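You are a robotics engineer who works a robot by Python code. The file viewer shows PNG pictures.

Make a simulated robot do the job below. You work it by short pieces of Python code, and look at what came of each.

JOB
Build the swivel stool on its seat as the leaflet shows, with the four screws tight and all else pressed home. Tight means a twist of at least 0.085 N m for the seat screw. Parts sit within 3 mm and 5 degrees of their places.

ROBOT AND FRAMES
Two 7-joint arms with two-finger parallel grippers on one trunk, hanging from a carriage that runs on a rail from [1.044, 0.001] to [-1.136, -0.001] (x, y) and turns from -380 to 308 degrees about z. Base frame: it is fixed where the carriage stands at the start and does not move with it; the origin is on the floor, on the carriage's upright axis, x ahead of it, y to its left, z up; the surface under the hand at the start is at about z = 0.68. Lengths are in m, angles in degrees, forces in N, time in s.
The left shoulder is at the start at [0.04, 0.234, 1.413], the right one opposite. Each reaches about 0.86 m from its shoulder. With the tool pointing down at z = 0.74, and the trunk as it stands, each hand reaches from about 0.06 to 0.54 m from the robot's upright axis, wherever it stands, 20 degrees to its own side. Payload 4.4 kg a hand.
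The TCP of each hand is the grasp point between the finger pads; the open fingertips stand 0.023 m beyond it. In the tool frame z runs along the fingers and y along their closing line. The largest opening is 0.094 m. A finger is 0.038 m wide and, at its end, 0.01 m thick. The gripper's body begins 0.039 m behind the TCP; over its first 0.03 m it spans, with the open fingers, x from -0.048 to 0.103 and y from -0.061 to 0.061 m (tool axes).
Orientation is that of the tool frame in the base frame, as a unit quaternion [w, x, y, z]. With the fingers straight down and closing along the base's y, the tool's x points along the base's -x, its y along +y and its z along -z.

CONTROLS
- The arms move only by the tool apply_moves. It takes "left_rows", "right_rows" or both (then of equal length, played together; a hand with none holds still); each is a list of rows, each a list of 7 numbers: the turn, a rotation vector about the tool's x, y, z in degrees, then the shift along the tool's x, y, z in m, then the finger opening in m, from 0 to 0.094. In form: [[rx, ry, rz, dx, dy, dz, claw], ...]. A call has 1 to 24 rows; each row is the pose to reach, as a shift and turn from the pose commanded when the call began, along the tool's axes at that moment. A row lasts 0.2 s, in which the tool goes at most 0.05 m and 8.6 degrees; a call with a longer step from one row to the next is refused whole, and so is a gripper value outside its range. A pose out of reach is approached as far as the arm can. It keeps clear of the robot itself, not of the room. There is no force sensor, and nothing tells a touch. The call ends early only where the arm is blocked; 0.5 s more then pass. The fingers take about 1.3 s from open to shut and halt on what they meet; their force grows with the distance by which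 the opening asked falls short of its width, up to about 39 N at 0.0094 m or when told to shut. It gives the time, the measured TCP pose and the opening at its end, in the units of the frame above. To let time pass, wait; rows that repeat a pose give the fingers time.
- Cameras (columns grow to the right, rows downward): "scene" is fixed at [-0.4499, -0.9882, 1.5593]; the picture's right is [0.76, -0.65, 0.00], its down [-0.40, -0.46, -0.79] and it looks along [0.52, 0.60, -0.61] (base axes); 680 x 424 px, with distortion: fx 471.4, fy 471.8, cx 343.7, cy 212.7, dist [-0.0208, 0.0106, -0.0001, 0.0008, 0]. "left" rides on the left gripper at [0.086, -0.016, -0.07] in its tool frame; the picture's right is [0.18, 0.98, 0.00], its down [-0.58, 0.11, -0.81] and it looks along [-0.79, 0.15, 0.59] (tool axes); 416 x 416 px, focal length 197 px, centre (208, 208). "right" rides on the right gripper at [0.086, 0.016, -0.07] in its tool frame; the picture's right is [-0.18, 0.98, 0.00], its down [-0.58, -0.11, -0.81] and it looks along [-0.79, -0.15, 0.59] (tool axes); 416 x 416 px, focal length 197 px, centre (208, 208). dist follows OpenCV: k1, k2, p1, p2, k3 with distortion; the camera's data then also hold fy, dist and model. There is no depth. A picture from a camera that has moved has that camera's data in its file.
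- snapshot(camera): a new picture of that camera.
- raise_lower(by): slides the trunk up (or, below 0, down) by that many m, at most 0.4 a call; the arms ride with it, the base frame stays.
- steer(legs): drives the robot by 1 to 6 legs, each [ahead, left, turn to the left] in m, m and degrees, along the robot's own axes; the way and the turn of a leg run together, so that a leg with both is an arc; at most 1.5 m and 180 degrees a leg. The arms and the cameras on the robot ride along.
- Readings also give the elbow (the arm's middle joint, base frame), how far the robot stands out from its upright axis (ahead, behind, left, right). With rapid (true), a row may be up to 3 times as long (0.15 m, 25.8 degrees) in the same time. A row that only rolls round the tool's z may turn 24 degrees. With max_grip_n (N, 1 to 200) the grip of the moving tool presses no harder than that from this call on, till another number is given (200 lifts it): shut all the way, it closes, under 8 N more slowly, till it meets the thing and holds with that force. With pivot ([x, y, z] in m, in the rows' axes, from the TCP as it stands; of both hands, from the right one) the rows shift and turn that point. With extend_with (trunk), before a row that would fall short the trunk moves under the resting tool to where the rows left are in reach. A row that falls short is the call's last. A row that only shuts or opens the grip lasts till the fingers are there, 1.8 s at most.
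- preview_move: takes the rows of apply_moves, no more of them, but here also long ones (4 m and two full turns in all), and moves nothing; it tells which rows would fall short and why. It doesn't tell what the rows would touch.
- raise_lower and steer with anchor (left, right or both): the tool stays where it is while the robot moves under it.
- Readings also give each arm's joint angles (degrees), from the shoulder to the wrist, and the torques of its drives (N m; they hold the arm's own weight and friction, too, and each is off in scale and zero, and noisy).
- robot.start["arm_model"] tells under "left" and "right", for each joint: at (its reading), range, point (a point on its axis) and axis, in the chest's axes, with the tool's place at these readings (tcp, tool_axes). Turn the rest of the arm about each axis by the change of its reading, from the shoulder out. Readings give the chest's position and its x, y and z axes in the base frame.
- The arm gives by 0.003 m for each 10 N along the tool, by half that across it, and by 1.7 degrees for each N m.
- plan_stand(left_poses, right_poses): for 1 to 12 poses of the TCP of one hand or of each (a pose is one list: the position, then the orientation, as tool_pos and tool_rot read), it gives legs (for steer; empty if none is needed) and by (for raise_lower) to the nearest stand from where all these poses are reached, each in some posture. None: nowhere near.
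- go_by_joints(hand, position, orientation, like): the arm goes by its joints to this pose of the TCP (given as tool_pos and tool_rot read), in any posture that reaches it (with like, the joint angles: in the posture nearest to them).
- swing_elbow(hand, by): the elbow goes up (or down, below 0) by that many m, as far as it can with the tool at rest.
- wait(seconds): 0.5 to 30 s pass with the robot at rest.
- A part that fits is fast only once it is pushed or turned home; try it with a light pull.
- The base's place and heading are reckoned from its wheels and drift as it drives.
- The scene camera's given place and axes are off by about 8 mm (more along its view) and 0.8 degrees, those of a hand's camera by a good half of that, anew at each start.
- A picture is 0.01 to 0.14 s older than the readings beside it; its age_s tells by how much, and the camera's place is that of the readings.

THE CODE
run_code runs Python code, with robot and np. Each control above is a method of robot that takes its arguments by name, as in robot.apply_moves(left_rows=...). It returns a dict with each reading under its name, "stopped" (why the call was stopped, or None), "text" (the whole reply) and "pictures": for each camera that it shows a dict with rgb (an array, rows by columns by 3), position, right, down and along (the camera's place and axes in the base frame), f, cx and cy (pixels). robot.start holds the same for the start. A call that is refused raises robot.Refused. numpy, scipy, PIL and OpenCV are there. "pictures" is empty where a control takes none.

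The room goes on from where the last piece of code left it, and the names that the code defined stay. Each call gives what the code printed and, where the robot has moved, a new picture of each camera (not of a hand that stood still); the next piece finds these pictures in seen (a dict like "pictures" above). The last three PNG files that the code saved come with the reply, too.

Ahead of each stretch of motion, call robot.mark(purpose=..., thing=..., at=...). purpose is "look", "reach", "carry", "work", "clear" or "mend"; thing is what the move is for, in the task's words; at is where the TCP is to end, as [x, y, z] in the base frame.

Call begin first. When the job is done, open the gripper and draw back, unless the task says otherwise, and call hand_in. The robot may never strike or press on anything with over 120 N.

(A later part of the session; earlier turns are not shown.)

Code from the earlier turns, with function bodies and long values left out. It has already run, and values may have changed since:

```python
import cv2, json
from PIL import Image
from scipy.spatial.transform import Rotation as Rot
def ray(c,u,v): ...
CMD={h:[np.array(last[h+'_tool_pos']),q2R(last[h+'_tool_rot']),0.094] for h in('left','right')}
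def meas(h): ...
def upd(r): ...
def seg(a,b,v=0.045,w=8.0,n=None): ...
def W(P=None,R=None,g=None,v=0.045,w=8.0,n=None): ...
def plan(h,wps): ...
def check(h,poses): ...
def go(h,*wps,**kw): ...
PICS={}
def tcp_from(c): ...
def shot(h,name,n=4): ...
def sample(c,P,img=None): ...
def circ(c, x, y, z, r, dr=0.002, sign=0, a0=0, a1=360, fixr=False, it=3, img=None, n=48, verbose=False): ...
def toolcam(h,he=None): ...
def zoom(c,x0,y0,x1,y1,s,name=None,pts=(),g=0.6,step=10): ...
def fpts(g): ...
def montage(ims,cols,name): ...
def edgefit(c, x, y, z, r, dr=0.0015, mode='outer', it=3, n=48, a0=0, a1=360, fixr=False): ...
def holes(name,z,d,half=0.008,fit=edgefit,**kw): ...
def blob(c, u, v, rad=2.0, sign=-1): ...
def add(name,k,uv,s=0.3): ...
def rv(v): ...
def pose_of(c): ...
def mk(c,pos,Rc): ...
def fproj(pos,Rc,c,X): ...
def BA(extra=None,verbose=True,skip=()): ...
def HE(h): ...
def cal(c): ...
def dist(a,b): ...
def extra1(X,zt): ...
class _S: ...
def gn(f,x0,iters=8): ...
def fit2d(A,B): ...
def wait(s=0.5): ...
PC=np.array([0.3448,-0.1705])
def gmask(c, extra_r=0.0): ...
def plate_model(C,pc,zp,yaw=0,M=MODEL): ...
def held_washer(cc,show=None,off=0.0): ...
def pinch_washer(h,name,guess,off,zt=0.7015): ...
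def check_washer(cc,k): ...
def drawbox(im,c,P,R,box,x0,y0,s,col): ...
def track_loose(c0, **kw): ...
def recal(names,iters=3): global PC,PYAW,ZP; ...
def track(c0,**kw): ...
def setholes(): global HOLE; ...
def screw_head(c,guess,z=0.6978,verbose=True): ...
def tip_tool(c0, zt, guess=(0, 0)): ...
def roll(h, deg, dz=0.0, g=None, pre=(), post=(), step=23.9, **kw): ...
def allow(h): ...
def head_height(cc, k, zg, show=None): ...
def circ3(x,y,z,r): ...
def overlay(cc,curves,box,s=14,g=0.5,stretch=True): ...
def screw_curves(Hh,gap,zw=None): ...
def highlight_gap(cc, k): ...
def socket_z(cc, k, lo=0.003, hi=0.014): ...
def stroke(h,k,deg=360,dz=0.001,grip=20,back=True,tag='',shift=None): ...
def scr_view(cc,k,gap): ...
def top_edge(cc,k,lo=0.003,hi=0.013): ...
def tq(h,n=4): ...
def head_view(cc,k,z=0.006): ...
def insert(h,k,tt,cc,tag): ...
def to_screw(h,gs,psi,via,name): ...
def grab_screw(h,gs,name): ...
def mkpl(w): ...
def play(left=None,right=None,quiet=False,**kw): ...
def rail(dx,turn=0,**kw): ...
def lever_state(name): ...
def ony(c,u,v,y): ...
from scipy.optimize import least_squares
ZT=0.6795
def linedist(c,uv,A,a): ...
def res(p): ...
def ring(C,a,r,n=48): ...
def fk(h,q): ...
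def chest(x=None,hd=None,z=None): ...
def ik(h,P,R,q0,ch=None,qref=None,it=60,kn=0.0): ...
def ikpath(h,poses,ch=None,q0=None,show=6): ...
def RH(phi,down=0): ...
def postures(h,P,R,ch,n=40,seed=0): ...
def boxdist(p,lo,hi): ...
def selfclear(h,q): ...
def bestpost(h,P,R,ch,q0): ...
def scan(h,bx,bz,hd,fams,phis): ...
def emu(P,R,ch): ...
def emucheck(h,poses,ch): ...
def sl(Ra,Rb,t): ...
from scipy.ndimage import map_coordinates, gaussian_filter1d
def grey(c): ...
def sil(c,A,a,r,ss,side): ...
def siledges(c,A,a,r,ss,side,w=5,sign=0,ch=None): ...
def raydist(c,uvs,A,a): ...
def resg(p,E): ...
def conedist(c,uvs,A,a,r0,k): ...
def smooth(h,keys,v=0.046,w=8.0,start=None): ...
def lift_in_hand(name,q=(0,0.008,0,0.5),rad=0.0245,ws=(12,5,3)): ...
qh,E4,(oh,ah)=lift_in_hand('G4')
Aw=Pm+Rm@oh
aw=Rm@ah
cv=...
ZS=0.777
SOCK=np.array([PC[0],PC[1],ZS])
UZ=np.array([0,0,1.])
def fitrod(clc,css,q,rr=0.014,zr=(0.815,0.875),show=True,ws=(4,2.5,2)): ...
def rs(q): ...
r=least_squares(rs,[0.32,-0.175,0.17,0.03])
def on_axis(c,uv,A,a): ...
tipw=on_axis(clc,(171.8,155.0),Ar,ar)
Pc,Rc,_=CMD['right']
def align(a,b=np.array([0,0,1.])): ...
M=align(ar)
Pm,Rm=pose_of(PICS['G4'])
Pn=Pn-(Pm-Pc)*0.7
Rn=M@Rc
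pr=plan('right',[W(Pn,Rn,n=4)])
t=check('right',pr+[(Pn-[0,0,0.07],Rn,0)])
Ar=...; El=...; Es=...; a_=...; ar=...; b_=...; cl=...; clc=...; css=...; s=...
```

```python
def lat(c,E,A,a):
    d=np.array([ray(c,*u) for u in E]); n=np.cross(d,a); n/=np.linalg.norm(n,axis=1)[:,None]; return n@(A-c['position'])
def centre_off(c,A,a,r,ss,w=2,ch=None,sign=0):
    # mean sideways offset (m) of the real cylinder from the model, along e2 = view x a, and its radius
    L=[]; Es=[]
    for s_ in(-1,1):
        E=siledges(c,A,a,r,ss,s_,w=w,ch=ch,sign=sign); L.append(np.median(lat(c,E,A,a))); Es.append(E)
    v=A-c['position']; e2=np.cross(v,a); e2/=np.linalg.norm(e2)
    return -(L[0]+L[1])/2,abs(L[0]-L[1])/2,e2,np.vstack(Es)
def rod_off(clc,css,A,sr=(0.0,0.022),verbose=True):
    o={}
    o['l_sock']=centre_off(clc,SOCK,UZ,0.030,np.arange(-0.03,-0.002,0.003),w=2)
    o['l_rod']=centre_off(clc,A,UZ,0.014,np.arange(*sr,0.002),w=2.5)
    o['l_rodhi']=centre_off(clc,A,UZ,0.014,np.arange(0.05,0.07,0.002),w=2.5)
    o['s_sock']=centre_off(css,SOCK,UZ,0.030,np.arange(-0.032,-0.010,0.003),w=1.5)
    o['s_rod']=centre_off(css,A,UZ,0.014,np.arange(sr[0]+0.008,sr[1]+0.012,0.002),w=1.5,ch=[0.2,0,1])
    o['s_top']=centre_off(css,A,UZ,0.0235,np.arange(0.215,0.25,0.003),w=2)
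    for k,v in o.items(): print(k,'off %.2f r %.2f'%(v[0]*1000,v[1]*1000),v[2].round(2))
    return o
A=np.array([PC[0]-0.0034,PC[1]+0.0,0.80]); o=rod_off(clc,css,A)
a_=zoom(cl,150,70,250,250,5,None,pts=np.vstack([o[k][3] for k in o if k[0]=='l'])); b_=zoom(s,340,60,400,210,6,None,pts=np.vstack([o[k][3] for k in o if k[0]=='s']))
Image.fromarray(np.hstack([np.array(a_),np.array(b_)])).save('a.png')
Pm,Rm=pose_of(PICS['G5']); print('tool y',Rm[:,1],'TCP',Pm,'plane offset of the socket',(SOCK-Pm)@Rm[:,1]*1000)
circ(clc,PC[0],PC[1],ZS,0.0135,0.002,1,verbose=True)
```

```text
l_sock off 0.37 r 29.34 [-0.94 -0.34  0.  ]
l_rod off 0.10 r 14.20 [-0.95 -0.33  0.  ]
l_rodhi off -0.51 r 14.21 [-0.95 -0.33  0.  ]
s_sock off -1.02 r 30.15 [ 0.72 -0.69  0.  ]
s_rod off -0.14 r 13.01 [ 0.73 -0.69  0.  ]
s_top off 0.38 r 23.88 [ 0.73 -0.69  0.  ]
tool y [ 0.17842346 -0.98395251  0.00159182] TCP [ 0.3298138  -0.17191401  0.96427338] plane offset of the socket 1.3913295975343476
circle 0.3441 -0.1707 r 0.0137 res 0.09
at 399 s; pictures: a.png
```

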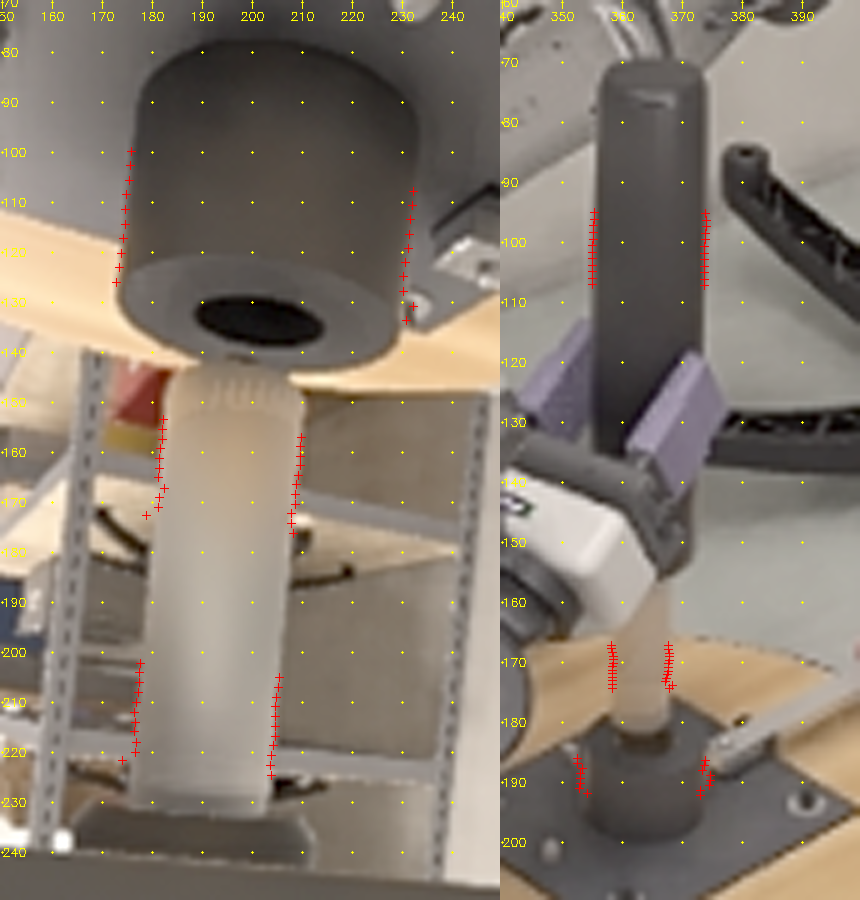

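```python
Pc,Rc,_=CMD['right']; Pn=Pc+[0.0030,-0.0003,-0.008]
robot.mark(purpose='carry',thing='gas lift',at=list(Pn-[0,0,0.045]))
go('right',W(Pn,n=2))
cl=shot('left','L61',8); cr=shot('right','G6',8); s=shot('scene','S_g6',12)
clc=track(cl,extra_r=0.012); css=cal(s)
A=np.array([PC[0],PC[1],0.795]); o=rod_off(clc,css,A)
Pm,Rm=pose_of(PICS['G6']); print('TCP',Pm,'plane offset of the socket',(SOCK-Pm)@Rm[:,1]*1000)
a_=zoom(cl,165,110,240,185,10,None,pts=np.vstack([o[k][3] for k in o if k[0]=='l'])); b_=zoom(s,348,165,378,195,25,None)
Image.fromarray(np.hstack([np.array(a_),np.array(b_)])).save('a.png')
```

```text
right t 400.3 P [ 0.3331 -0.1715  0.9555] err mm [1.2 1.  1.6] rot err [0.03 0.16 0.26] g 0.0476
   q [-4.1, 1.6, -55.4, 82.9, 140.3, -53.6, 43.9] tau [5.37, -11.41, -0.99, 11.75, 1.27, -1.93, -0.03] elbow [-0.0917, -0.0677, 0.9619]
L61 cam-derived TCP - cmd [-0.6 -0.8 -0.1] [-0.04  0.08  0.2 ]
G6 cam-derived TCP - cmd [0.9 0.8 2.2] [0.15 0.08 0.27]
track shift [-1.65  0.44 -0.89  0.04 -0.21  0.36] sd [0.42 0.18 0.31] {0: (194, 0.01, 0.11), 1: (67, 0.2, 0.2), 2: (34, 0.4, 0.4), 3: (34, 0.5, 0.5)} TCP [317.96 -78.9  850.95] -cmd [-1.58 -0.5  -1.21]
l_sock off 0.32 r 29.29 [-0.94 -0.34  0.  ]
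l_rod off 0.41 r 14.30 [-0.94 -0.34  0.  ]
l_rodhi off 0.10 r 14.51 [-0.94 -0.34  0.  ]
s_sock off -1.02 r 30.15 [ 0.72 -0.69  0.  ]
s_rod off -1.13 r 13.44 [ 0.72 -0.69  0.  ]
s_top off -0.26 r 24.01 [ 0.72 -0.69  0.  ]
TCP [ 0.33292197 -0.17160115  0.95576433] plane offset of the socket 1.071581820771406
at 400 s; pictures: scene, right, a.png
```

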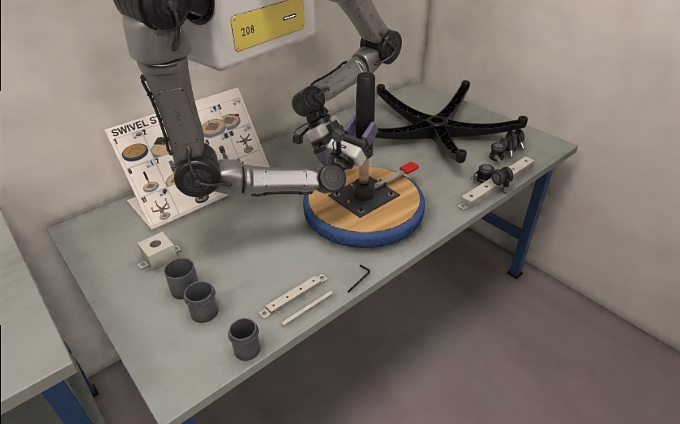

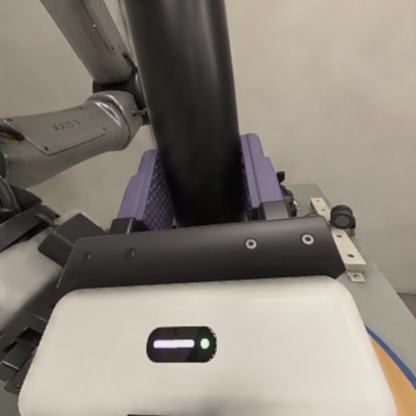

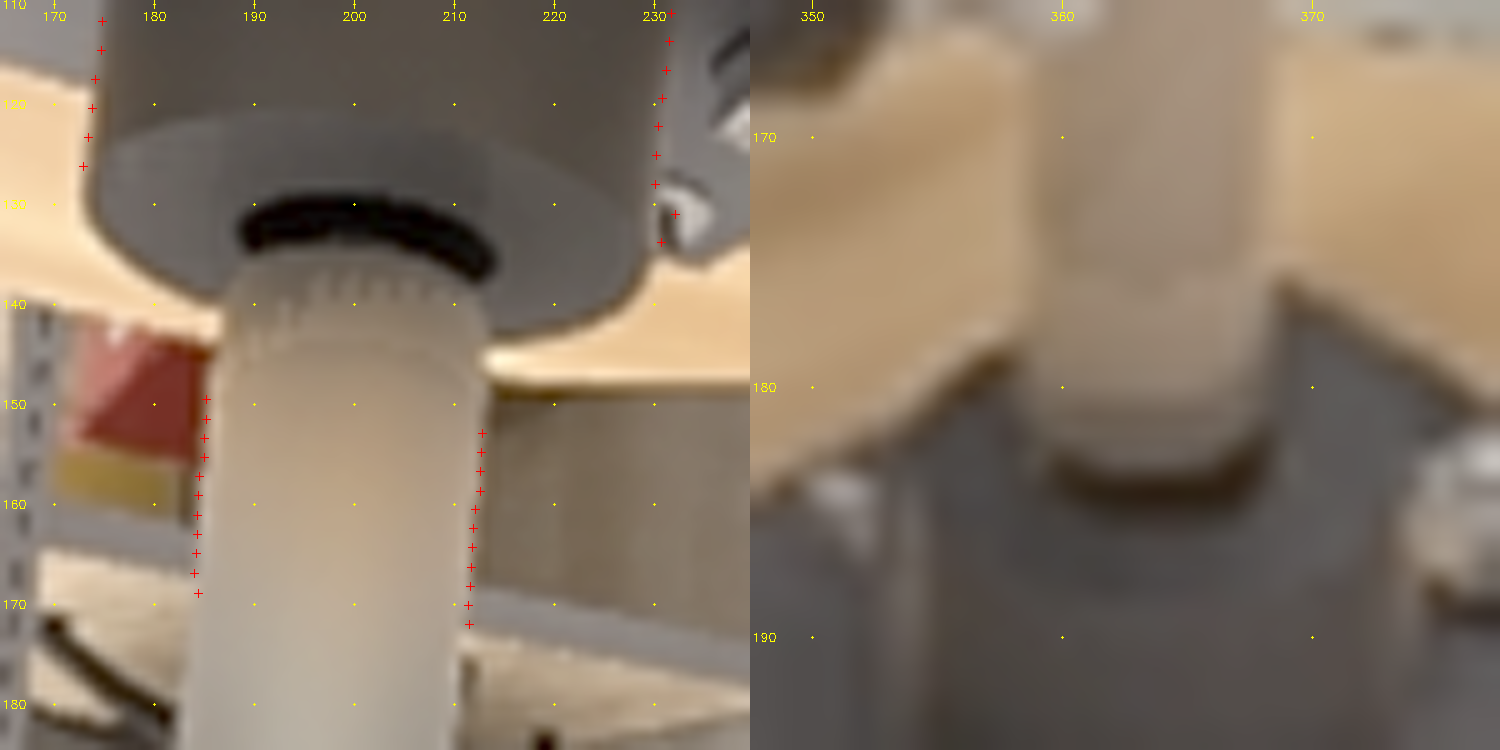

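```python
Pc,Rc,_=CMD['right']; Pin0=Pc.copy()
robot.mark(purpose='work',thing='gas lift',at=list(Pc-[0,0,0.042]))
def shoulder_z(c):
    zs=np.arange(0.80,0.90,0.0002); v=c['position'][:2]-np.array(PC[:2]); v=v/np.linalg.norm(v)
    X=np.array([[[PC[0]+v[0]*0.0142+k*v[1],PC[1]+v[1]*0.0142-k*v[0],z] for k in(-0.002,0,0.002)] for z in zs]); I=sample(c,X).mean(1)
    g=gaussian_filter1d(I,4,order=1); return zs[g.argmin()]
print('shoulder',shoulder_z(clc))
go('right',W(Pc-[0,0,0.028],n=4))
cl=shot('left','L62',8); clc=track(cl,extra_r=0.012); print('shoulder',shoulder_z(clc))
Pm,_=meas('right')
if Pm[2]-CMD['right'][0][2]<0.005:
    go('right',W(Pc-[0,0,0.044],n=3))
    cl=shot('left','L63',8); clc=track(cl,extra_r=0.012); print('shoulder',shoulder_z(clc))
zoom(cl,140,70,260,250,5,'a.png')
```

```text
shoulder 0.8699999999999923
right t 401.5 P [ 0.3318 -0.1708  0.9285] err mm [-0.1  1.7  2.6] rot err [-0.21 -0.02  0.27] g 0.0476
   q [-3.8, -0.1, -54.2, 76.2, 140.9, -58.4, 40.8] tau [4.0, -11.4, -1.28, 11.02, 1.31, -2.0, 0.04] elbow [-0.0777, -0.0684, 0.9626]
L62 cam-derived TCP - cmd [-0.5 -0.8 -0.1] [-0.04  0.08  0.2 ]
track shift [-1.48  0.35 -0.64  0.07 -0.15  0.32] sd [0.39 0.17 0.35] {0: (194, 0.0, 0.1), 1: (68, 0.2, 0.2), 2: (24, 0.55, 0.9), 3: (34, 0.5, 0.5)} TCP [318.22 -79.07 851.11] -cmd [-1.32 -0.67 -1.06]
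shoulder 0.8411999999999955
right t 402.4 P [ 0.3332 -0.17    0.915 ] err mm [1.3 2.5 5.1] rot err [-0.1  -0.17  0.21] g 0.0476
   q [-3.5, -1.2, -53.5, 72.4, 141.4, -61.2, 39.2] tau [3.07, -8.38, -1.56, 6.47, 0.29, -0.73, -0.04] elbow [-0.0731, -0.07, 0.9655]
L63 cam-derived TCP - cmd [-2.  -1.9 -0.2] [0.03 0.13 0.23]
track shift [-0.94  0.93 -0.32  0.04 -0.16  0.3 ] sd [0.39 0.17 0.3 ] {0: (192, 0.01, 0.1), 1: (70, 0.28, 0.3), 2: (25, 0.5, 0.59), 3: (34, 0.5, 0.5)} TCP [318.14 -79.59 851.15] -cmd [-1.4  -1.19 -1.01]
shoulder 0.827799999999997
at 402 s; pictures: scene, right, a.png
```

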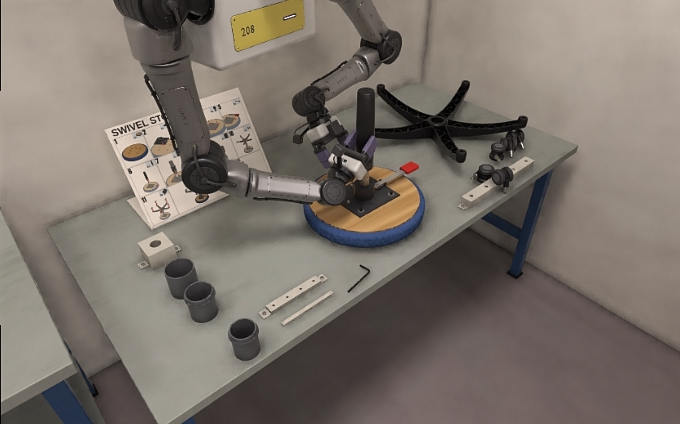

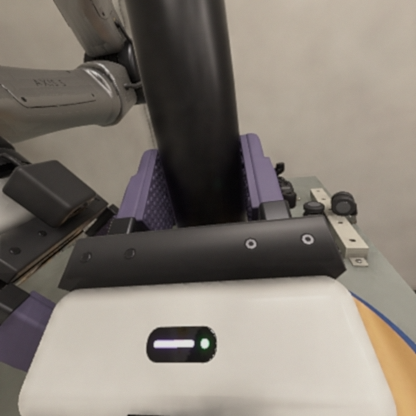

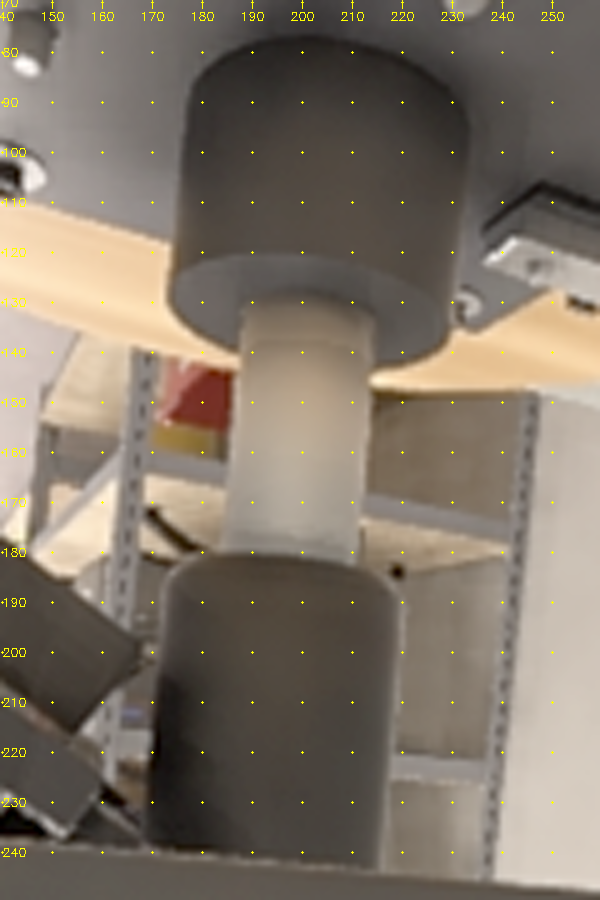

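```python
Pc,Rc,_=CMD['right']
robot.mark(purpose='work',thing='gas lift',at=list(Pc))
go('right',W(Pc-[0,0,0.009],n=3))
cl=shot('left','L64',8); clc=track(cl,extra_r=0.012); print('shoulder',shoulder_z(clc))
zoom(cl,100,70,260,250,5,'a.png'); cr=shot('right','G7',8)
```

```text
right t 403.4 P [ 0.333  -0.1728  0.9123] err mm [ 1.1 -0.3 11.4] rot err [ 0.49 -1.5   0.35] g 0.0476
   q [-3.3, -2.0, -53.0, 70.6, 142.1, -63.2, 38.6] tau [-0.42, -2.0, -1.63, -2.04, -1.8, 2.52, -0.31] elbow [-0.0653, -0.0708, 0.964]
L64 cam-derived TCP - cmd [-2.3 -1.8 -1.4] [-0.    0.09  0.22]
track shift [-2.68 -0.49 -0.71  0.01 -0.17  0.44] sd [0.39 0.16 0.23] {0: (193, 0.0, 0.1), 1: (67, 0.3, 0.3), 2: (23, 0.4, 0.7), 3: (33, 0.5, 0.5)} TCP [316.28 -80.37 850.46] -cmd [-3.26 -1.96 -1.71]
shoulder 0.8269999999999971
G7 cam-derived TCP - cmd [ 1.6 -1.5 13.5] [ 0.46 -1.6   0.48]
at 403 s; pictures: scene, a.png
```

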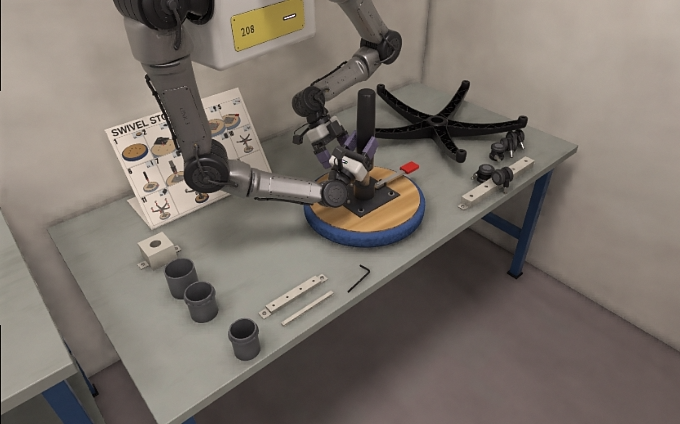

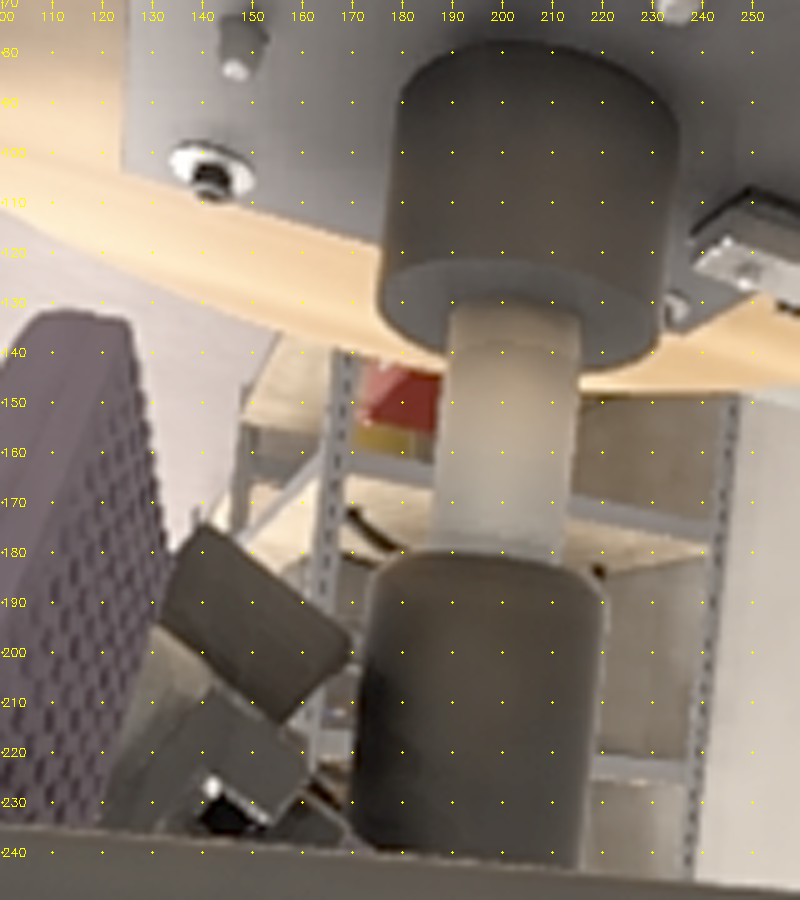

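```python
Pc,Rc,_=CMD['right']
robot.mark(purpose='work',thing='gas lift',at=[Pc[0],Pc[1],0.913])
go('right',W([Pc[0],Pc[1],0.9128],n=3))
cl=shot('left','L65',8); clc=track(cl,extra_r=0.012); print('shoulder',shoulder_z(clc))
s=shot('scene','S_g7',12); css=cal(s); A=np.array([PC[0],PC[1],0.785]); o=rod_off(clc,css,A)
zoom(cl,100,70,260,250,5,'a.png')
def shift(a,b,box):
    x0,y0,x1,y1=box; A_=grey(a)[y0:y1,x0:x1].astype(np.float32); B_=grey(b)[y0:y1,x0:x1].astype(np.float32); w=np.eye(2,3,dtype=np.float32)
    _,w=cv2.findTransformECC(A_,B_,w,cv2.MOTION_TRANSLATION,(3,100,1e-6),None,1); return w[:,2]
print('seat shift px',shift(PICS['S_now3'],s,(375,190,432,250)),'lever',shift(PICS['S_now3'],s,(403,163,425,180)))
```

```text
right t 404.3 P [ 0.3333 -0.1727  0.9126] err mm [ 1.4 -0.2 -0.2] rot err [ 0.17 -0.24  0.46] g 0.0476
   q [-3.5, -1.2, -53.1, 72.1, 141.3, -61.5, 39.6] tau [3.17, -11.37, -3.01, 11.86, 0.76, -2.53, -0.09] elbow [-0.0692, -0.0679, 0.9627]
L65 cam-derived TCP - cmd [ 0.4 -2.   0.5] [-0.01  0.05  0.14]
track shift [-3.01 -0.14 -1.12  0.04 -0.2   0.5 ] sd [0.43 0.18 0.3 ] {0: (191, 0.0, 0.1), 1: (69, 0.3, 0.3), 2: (27, 0.5, 0.6), 3: (34, 0.5, 0.5)} TCP [317.51 -80.1  851.06] -cmd [-2.04 -1.7  -1.11]
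shoulder 0.8269999999999971
l_sock off 0.29 r 29.32 [-0.94 -0.35  0.  ]
l_rod off 0.31 r 14.20 [-0.94 -0.35  0.  ]
l_rodhi off -0.46 r 14.36 [-0.94 -0.35  0.  ]
s_sock off -0.58 r 29.86 [ 0.72 -0.69  0.  ]
s_rod off -0.29 r 15.42 [ 0.72 -0.69  0.  ]
s_top off 1.93 r 23.11 [ 0.72 -0.69  0.  ]
seat shift px [ 0.14067015 -0.15997384] lever [ 0.32015127 -0.00768157]
at 404 s; pictures: scene, a.png
```

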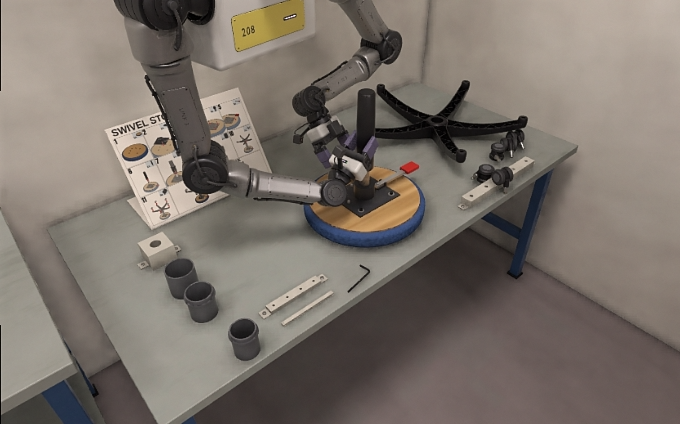

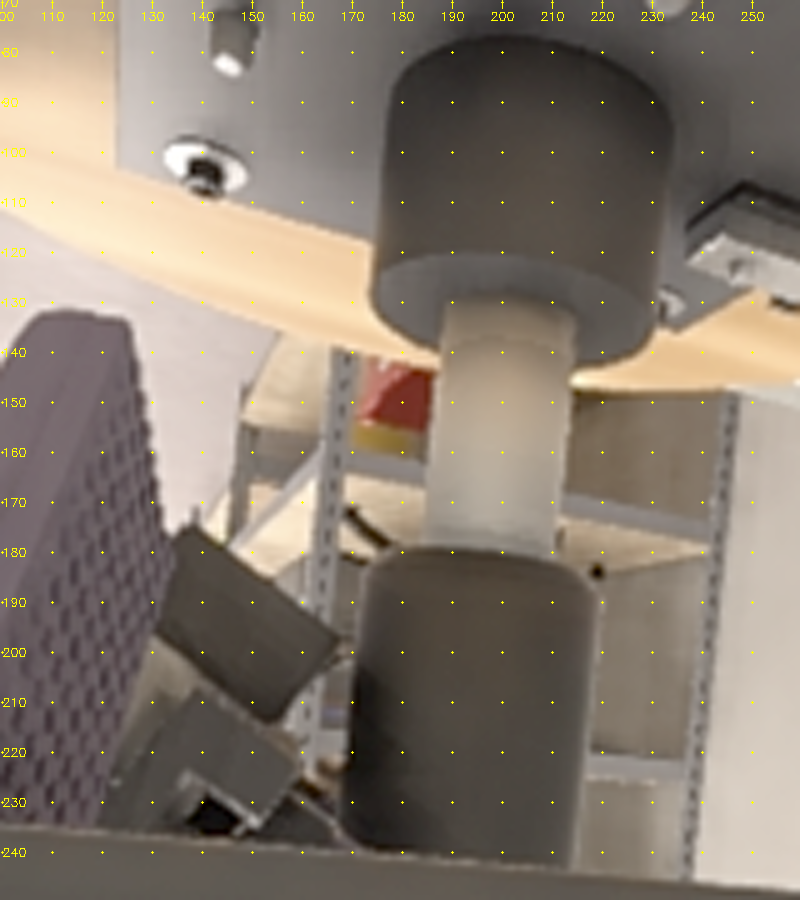

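```python
Pc,Rc,_=CMD['right']
robot.mark(purpose='work',thing='gas lift',at=[Pc[0],Pc[1],0.913])
go('right',W(Pc+[0,0,0.0013],n=1))
cl=shot('left','L66',8); clc=track(cl,extra_r=0.012); print('shoulder',shoulder_z(clc))
s=shot('scene','S_g8',12)
zoom(s,130,230,280,370,8,'a.png')
```

```text
right t 404.7 P [ 0.3333 -0.1727  0.9126] err mm [ 1.4 -0.2 -1.5] rot err [ 0.16 -0.09  0.46] g 0.0476
   q [-3.5, -1.2, -53.2, 72.3, 141.1, -61.2, 39.7] tau [3.69, -12.77, -3.24, 14.07, 1.22, -3.27, -0.05] elbow [-0.0715, -0.0696, 0.9608]
L66 cam-derived TCP - cmd [ 0.4 -2.   0.7] [-0.02  0.04  0.13]
track shift [-3.06 -0.23 -0.99  0.04 -0.2   0.53] sd [0.4  0.17 0.28] {0: (191, 0.0, 0.1), 1: (71, 0.2, 0.3), 2: (27, 0.1, 0.6), 3: (34, 0.6, 0.6)} TCP [317.44 -80.18 851.44] -cmd [-2.11 -1.78 -0.72]
shoulder 0.8269999999999971
at 405 s; pictures: scene, a.png
```

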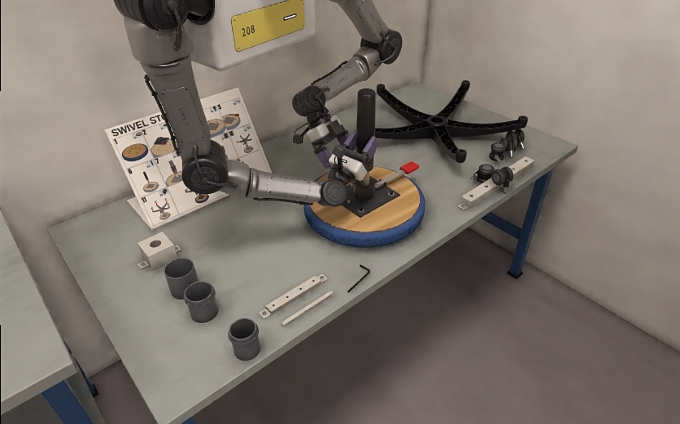

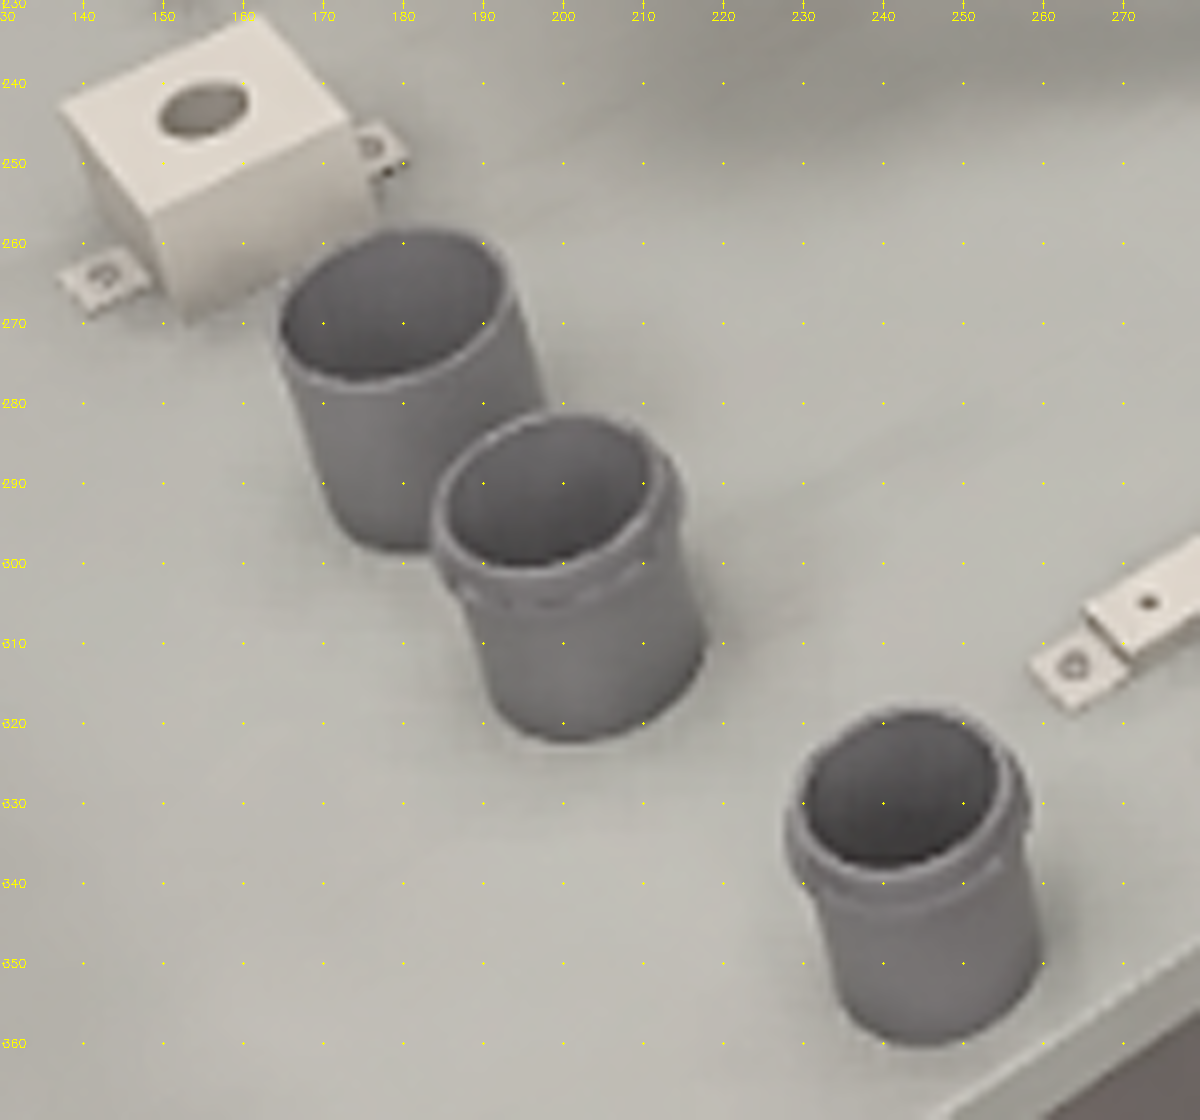

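```python
Pc,Rc,_=CMD['right']; Pm,Rm=meas('right')
LIFT=(Pm+Rm@np.array([0,0,0.0125])); LIFT=np.array([LIFT[0],LIFT[1]]); print('lift axis by the right hand',LIFT)
print('lift top',on_axis(css,(366.3,92),np.array([PC[0],PC[1],1.0]),UZ))
COV={1:np.array([-0.187,-0.366]),2:np.array([-0.2045,-0.2095]),3:np.array([-0.205,-0.108])}
def hv(phi): return np.array([np.cos(np.radians(phi)),np.sin(np.radians(phi)),0])
Rk=RH(-15,8); Pp=np.r_[COV[1],0.785]-0.065*hv(-15)
pr=plan('right',[W(Pc-[0,0,0.001],g=0.047,n=1),W(g=0.072,n=1)])
pr+=smooth('right',[(Pc-0.06*hv(10)+[0,0,-0.005],sl(Rc,Rk,0.1),0.08),([0.05,-0.25,0.89],sl(Rc,Rk,0.6),0.085),([-0.19,-0.33,0.85],Rk,0.085),(Pp,Rk,0.085)],start=pr[-1])
PL,RL,gl=CMD['left']
pl=plan('left',[W([0.325,-0.025,0.895],n=3)])
t=check('right',pr); print(len(pr),t,check('left',pl))
robot.mark(purpose='clear',thing='gas lift',at=list(Pc-0.06*hv(10)))
if t.startswith('every'):
    play(left=pl[:2],right=pr[:2],quiet=True)
    robot.mark(purpose='reach',thing='smallest cover',at=list(np.r_[COV[1],0.738]))
    play(left=pl[2:],right=pr[2:])
    cr=shot('right','C1a',8); zoom(cr,60,0,360,260,4,'a.png',step=20)
```

```text
lift axis by the right hand [ 0.34377342 -0.17076179]
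lift top [ 0.34435183 -0.17099477  1.05481015]
16 every row is in reach every row is in reach
left t 409.8 P [ 0.3228 -0.0254  0.8954] err mm [-2.2 -0.4  0.4] rot err [-0.12  0.05  0.06] g 0.0902
   q [-6.1, 51.2, -98.1, 136.3, -46.7, -93.3, 101.7] tau [-1.18, 6.53, 0.7, 6.0, -0.53, 0.0, -0.01] elbow [0.6224, 0.0782, 1.0811]
right t 409.8 P [-0.2474 -0.3474  0.7854] err mm [2.4 1.8 0.4] rot err [-0.02 -0.39  0.25] g 0.0851
   q [-11.0, 39.7, -11.4, 54.7, 140.5, -81.3, 46.9] tau [3.37, 13.3, 3.7, 3.35, 0.63, -0.76, -0.02] elbow [-0.3382, -0.0928, 1.0455]
C1a cam-derived TCP - cmd [3.2 0.6 1.6] [-0.08 -0.31  0.2 ]
at 410 s; pictures: scene, right, left, a.png
```

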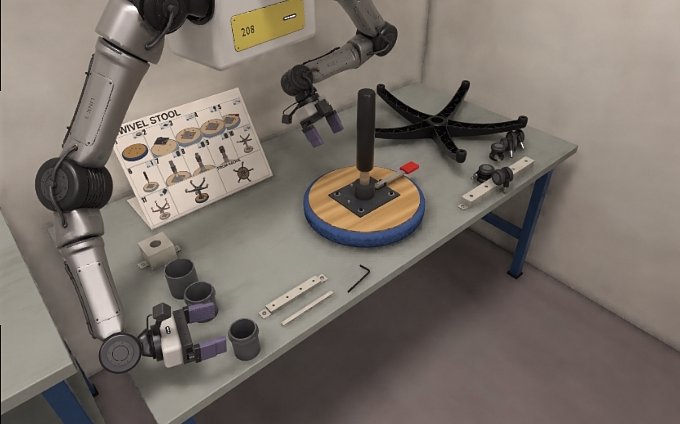

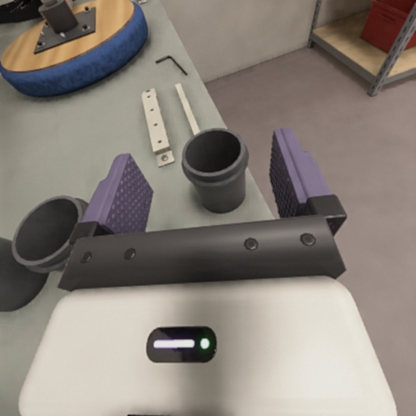

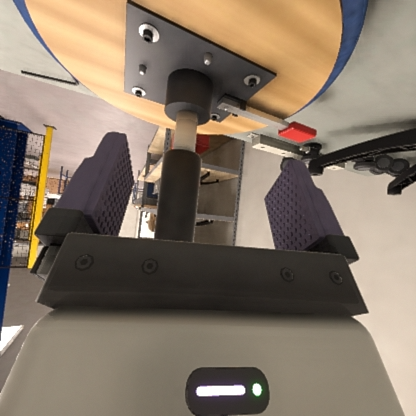

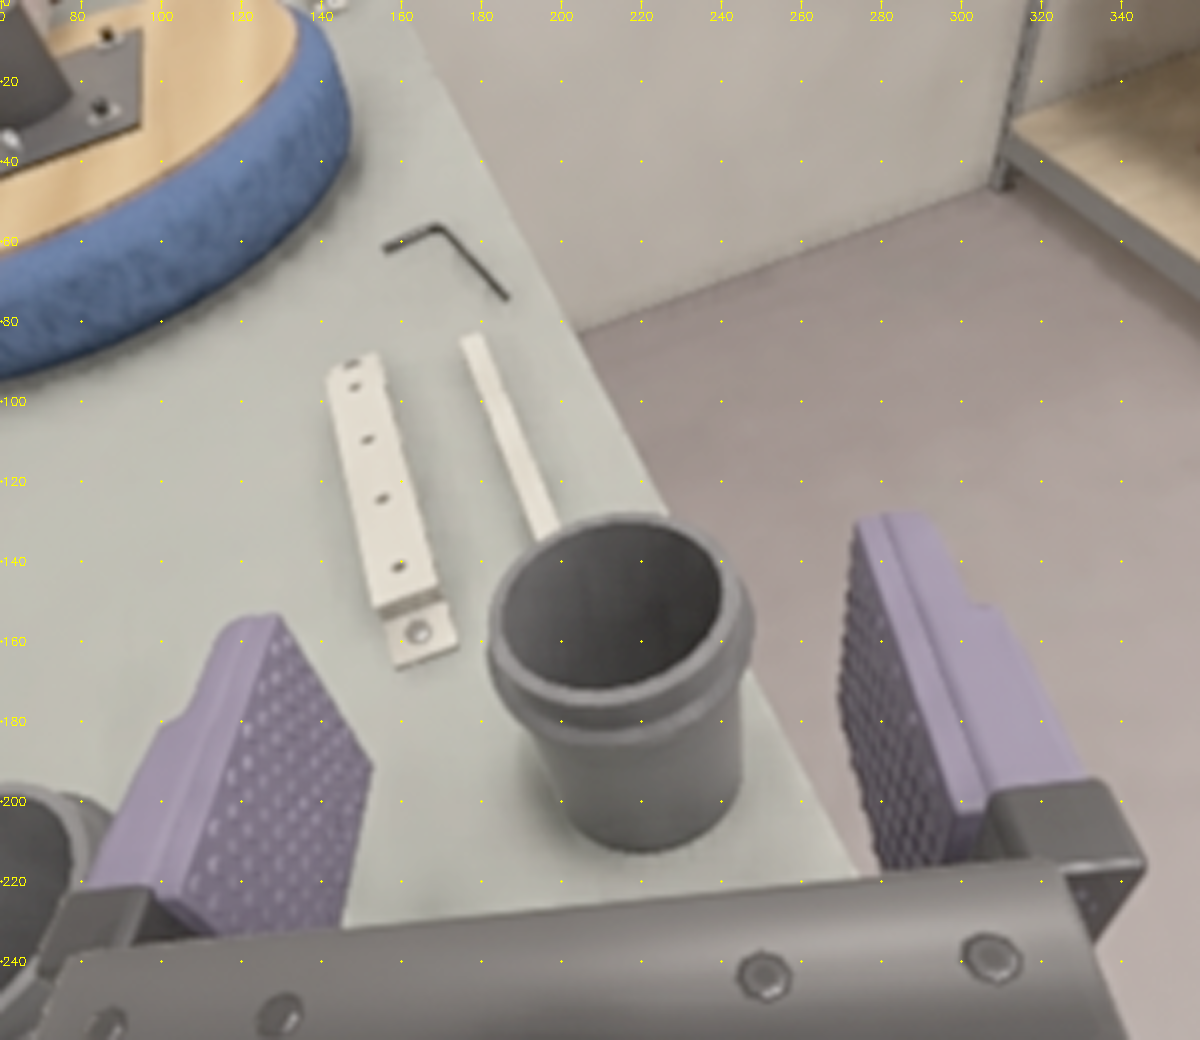

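```python
cc1=cal(PICS['C1a'])
for z in(0.748,0.752,0.756): circ(cc1,COV[1][0],COV[1][1],z,0.025,0.006,1,verbose=True)
b=circ(cc1,COV[1][0],COV[1][1],ZT,0.028,0.006,1,a0=100,a1=240,verbose=True)
Image.fromarray(overlay(cc1,[ring(np.r_[COV[1],z],UZ,r_) for z,r_ in[(ZT,0.028),(0.752,0.025),(0.752,0.028),(0.745,0.031)]],(170,115,260,225),9)).save('a.png')
```

```text
circle -0.1798 -0.3673 r 0.0258 res 0.10
circle -0.1838 -0.3668 r 0.0250 res 0.10
circle -0.1877 -0.3662 r 0.0243 res 0.09
circle -0.1833 -0.3668 r 0.0286 res 0.05
at 410 s; pictures: a.png
```

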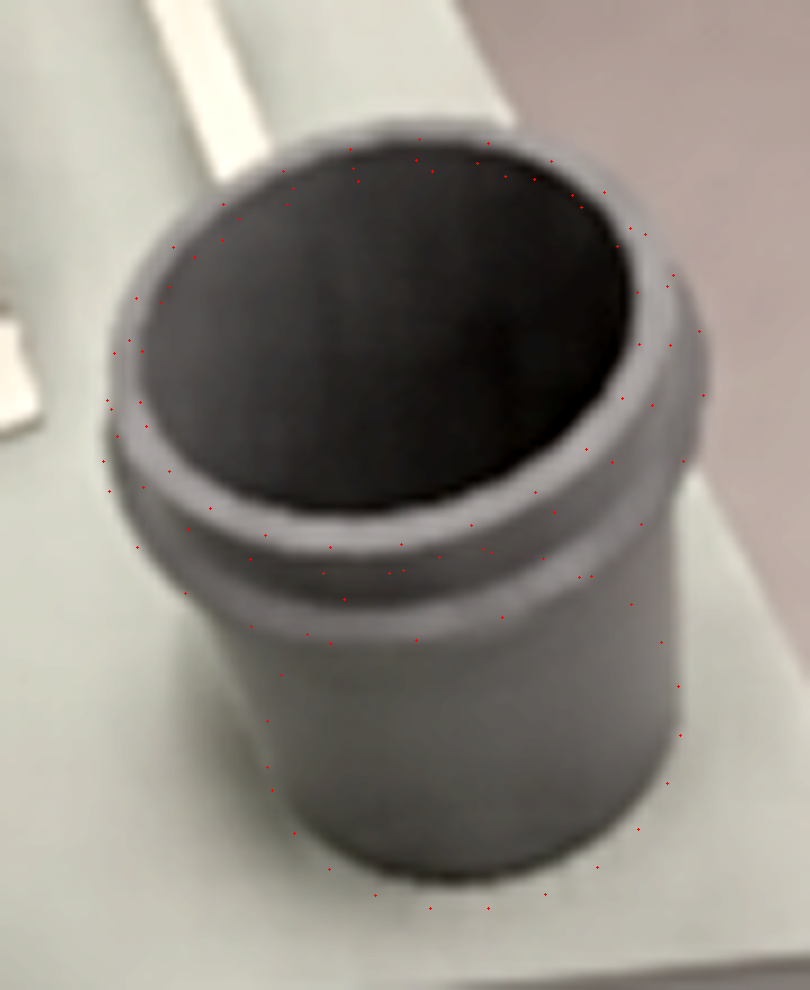

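```python
COV[1]=np.array([-0.1835,-0.3668]); ZC=0.7515
def err(h,name): 
    P,R=pose_of(PICS[name]); return P-CMD[h][0]
Pg=np.r_[COV[1],0.735]-0.004*hv(-15); e=err('right','C1a')*[0.6,0.6,0.3]
robot.mark(purpose='reach',thing='smallest cover',at=list(Pg))
pr=smooth('right',[(Pg-e-0.022*hv(-15)+[0,0,0.010],Rk,0.082),(Pg-e,Rk,0.078)],v=0.03); t=check('right',pr); print(t)
def cover_in_hand(name,rb,z=None):
    c=cal(PICS[name]); P,R=pose_of(PICS[name]); f=R[:,2]*[1,1,0]; f/=np.linalg.norm(f); X=P+0.004*f
    z=z or P[2]+dzc; r=circ(c,X[0],X[1],z,rb,0.006,1,verbose=True); d=np.r_[r[:2],z]-P; print(name,'ahead %.1f left %.1f up %.1f'%(d@f*1000,d@np.cross(UZ,f)*1000,d[2]*1000)); return np.r_[r[:2],z],d@f,d@np.cross(UZ,f)
if t.startswith('every') and play(right=pr):
    shot('right','C1b',8); X,ah_,lf=cover_in_hand('C1b',0.025,ZC)
    if abs(lf)<0.003 and -0.001<ah_<0.010:
        go('right',W(g=0.04,n=1),max_grip_n=25)
        shot('right','C1c',8); X,ah_,lf=cover_in_hand('C1c',0.025,ZC); dzc=ZC-pose_of(PICS['C1c'])[0][2]
```

```text
every row is in reach
right t 411.0 P [-0.1884 -0.3673  0.7352] err mm [ 0.7 -0.8  0.5] rot err [ 0.14 -0.41  0.24] g 0.0787
   q [-1.8, 31.3, -15.3, 42.8, 135.4, -81.1, 42.9] tau [5.43, 10.74, 2.91, 3.56, 0.7, -0.79, -0.02] elbow [-0.2862, -0.13, 1.0121]
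C1b cam-derived TCP - cmd [ 1.  -1.1  1.8] [ 0.13 -0.39  0.11]
circle -0.1845 -0.3678 r 0.0253 res 0.05
C1b ahead 3.7 left 0.6 up 15.6
right t 412.3 P [-0.1867 -0.3665  0.7359] err mm [ 2.4 -0.   1.2] rot err [ 0.05 -0.4   0.17] g 0.0631
   q [-1.8, 31.3, -15.3, 42.8, 135.3, -81.1, 42.9] tau [5.77, 10.6, 2.76, 3.17, 0.65, -0.88, -0.06] elbow [-0.2862, -0.13, 1.0121]
C1c cam-derived TCP - cmd [ 1.5 -1.2  1.7] [ 0.12 -0.4   0.12]
circle -0.1836 -0.3674 r 0.0254 res 0.05
C1c ahead 3.5 left 0.6 up 15.3
at 412 s; pictures: scene, right
```

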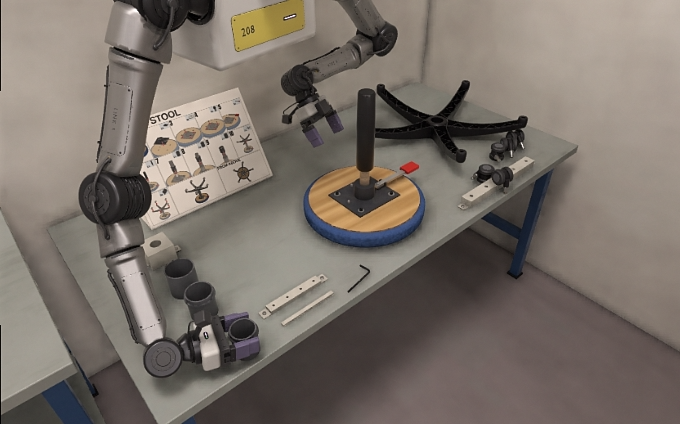

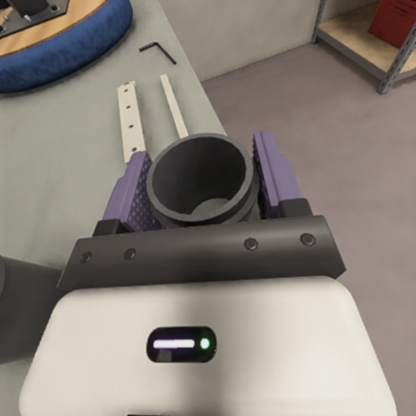

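```python
cl=shot('left','L67',8); clc=track(cl,extra_r=0.012); s=shot('scene','S_c1',12); css=cal(s)
A=np.r_[PC[:2],0]
for z0,z1,r_ in[(0.745,0.77,0.03),(0.835,0.87,0.0247),(0.90,0.94,0.0247),(0.97,1.0,0.0245),(1.02,1.045,0.022)]:
    out='z %.2f'%z0
    for c in(clc,css):
        try:
            o=centre_off(c,A,UZ,r_,np.arange(z0,z1,0.003),w=2); out+='  off %.2f r %.2f'%(o[0]*1000,o[1]*1000)
        except Exception as e: out+='  --'
    print(out)
print(shoulder_z(clc))
Rs=RH(28,8); LIFT=np.array([0.3442,-0.1710])
def carry_keys(P0,R0_,zt,g):
    T=np.r_[LIFT,zt]-0.0035*hv(28)
    return [(P0+[0.005,0,0.05],R0_,g),(P0+[0.07,0.02,0.15],sl(R0_,Rs,0.15),g),([0.06,-0.29,1.04],sl(R0_,Rs,0.6),g),(T-0.11*hv(28)+[0,0,0.006],Rs,g),(T,Rs,g)],T
keys,T=carry_keys(CMD['right'][0],Rk,1.126,0.04)
pr=smooth('right',keys); print(len(pr),check('right',pr+[(T-[0,0,0.15],Rs,0.04),(T-[0,0,0.30],Rs,0.04)]))
o=ikpath('right',pr+seg(pr[-1],(T-[0,0,0.30],Rs,0.04)),show=8); print([round(selfclear('right',x[0]),3) for x in o[::3]])
```

```text
L67 cam-derived TCP - cmd [-1.6 -0.6 -0.1] [0.01 0.12 0.32]
track shift [-3.39  0.89 -0.2   0.14 -0.13  0.44] sd [0.55 0.23 0.45] {0: (211, -0.0, 0.1), 1: (84, 0.1, 0.2), 2: (33, 0.4, 0.7), 3: (34, 0.5, 0.5)} TCP [320.61 -24.43 894.79] -cmd [-4.39  0.57 -0.21]
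z 0.74  off 0.41 r 28.98  off 1.75 r 28.54
z 0.83  off 0.29 r 24.41  off 1.39 r 23.86
z 0.90  off 0.64 r 23.94  off 1.76 r 23.35
z 0.97  off 0.19 r 24.43  off 1.95 r 23.59
z 1.02  off -0.01 r 22.25  off 2.04 r 22.51
0.8263999999999971
17 every row is in reach
0 P [-0.185 -0.366  0.778] q [-10.  36. -13.  60. 137. -74.  50.] err 0.000 elbow [-0.32 -0.09  1.03] wrist [-0.34 -0.32  0.8 ]
3 P [-0.117 -0.346  0.887] q [-21.  44. -12.  94. 135. -58.  65.] err 0.000 elbow [-0.37 -0.05  1.07] wrist [-0.28 -0.32  0.91]
7 P [ 0.008 -0.307  1.003] q [-12.  51. -26. 121. 122. -45.  88.] err 0.000 elbow [-0.38 -0.1   1.09] wrist [-0.15 -0.32  1.03]
10 P [ 0.112 -0.273  1.076] q [  8.  44. -44. 132. 102. -42. 116.] err 0.000 elbow [-0.34 -0.18  1.06] wrist [-0.04 -0.32  1.1 ]
13 P [ 0.224 -0.233  1.13 ] q [ 23.  26. -57. 132.  84. -47. 140.] err 0.000 elbow [-0.22 -0.25  1.02] wrist [ 0.08 -0.3   1.15]
16 P [ 0.341 -0.173  1.126] q [ 24.   7. -67. 122.  66. -47. 149.] err 0.000 elbow [-0.09 -0.24  1.  ] wrist [ 0.2  -0.25  1.15]
20 P [ 0.341 -0.173  0.955] q [ 17.  11. -73. 100.  90. -37. 108.] err 0.000 elbow [-0.12 -0.2   0.98] wrist [ 0.2  -0.25  0.98]
23 P [ 0.341 -0.173  0.826] q [ 10.   4. -67.  73. 107. -44.  75.] err 0.000 elbow [-0.09 -0.15  0.97] wrist [ 0.2  -0.25  0.85]
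[np.float64(0.154), np.float64(0.177), np.float64(0.189), np.float64(0.138), np.float64(0.119), np.float64(0.08), np.float64(0.073), np.float64(0.071)]
at 412 s; pictures: scene
```

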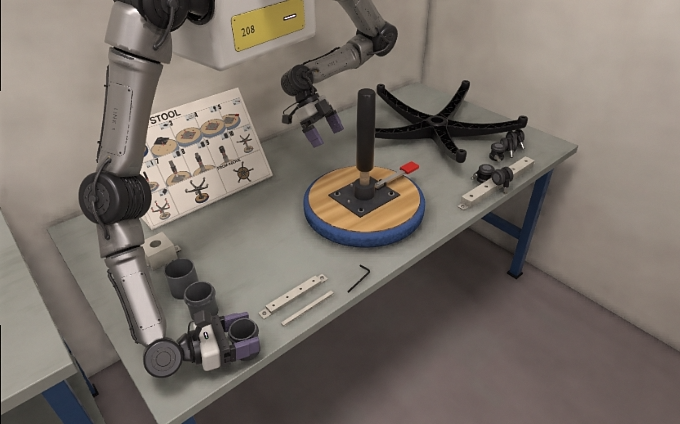

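```python
LIFT=np.array([0.3458,-0.1712])
keys,T=carry_keys(CMD['right'][0],Rk,1.126,0.04)
keys[3]=(T-0.125*hv(28)+[0,0,0.002],Rs,0.04)
pr=smooth('right',keys[:4]); t=check('right',pr); print(t)
robot.mark(purpose='carry',thing='smallest cover',at=list(T))
if t.startswith('every') and play(right=pr):
    shot('right','C1d',8); X,ah_,lf=cover_in_hand('C1d',0.025)
    c=cal(PICS['C1d'])
    Image.fromarray(overlay(c,[ring(np.r_[LIFT,1.055],UZ,0.021),ring(np.r_[LIFT,1.0],UZ,0.0245)],(130,60,290,230),6)).save('a.png')
```

```text
every row is in reach
right t 415.6 P [ 0.233  -0.2298  1.1267] err mm [ 0.7  1.7 -1.3] rot err [-0.08  0.01  0.31] g 0.0631
   q [23.8, 24.4, -58.0, 130.5, 85.6, -48.4, 138.2] tau [10.73, -0.29, 4.26, 5.89, 0.59, 0.68, -0.07] elbow [-0.2069, -0.2534, 1.0204]
C1d cam-derived TCP - cmd [0.8 2.2 0.8] [0.06 0.02 0.3 ]
circle 0.2359 -0.2274 r 0.0254 res 0.08
C1d ahead 3.5 left 0.5 up 15.3
at 416 s; pictures: scene, right, a.png
```

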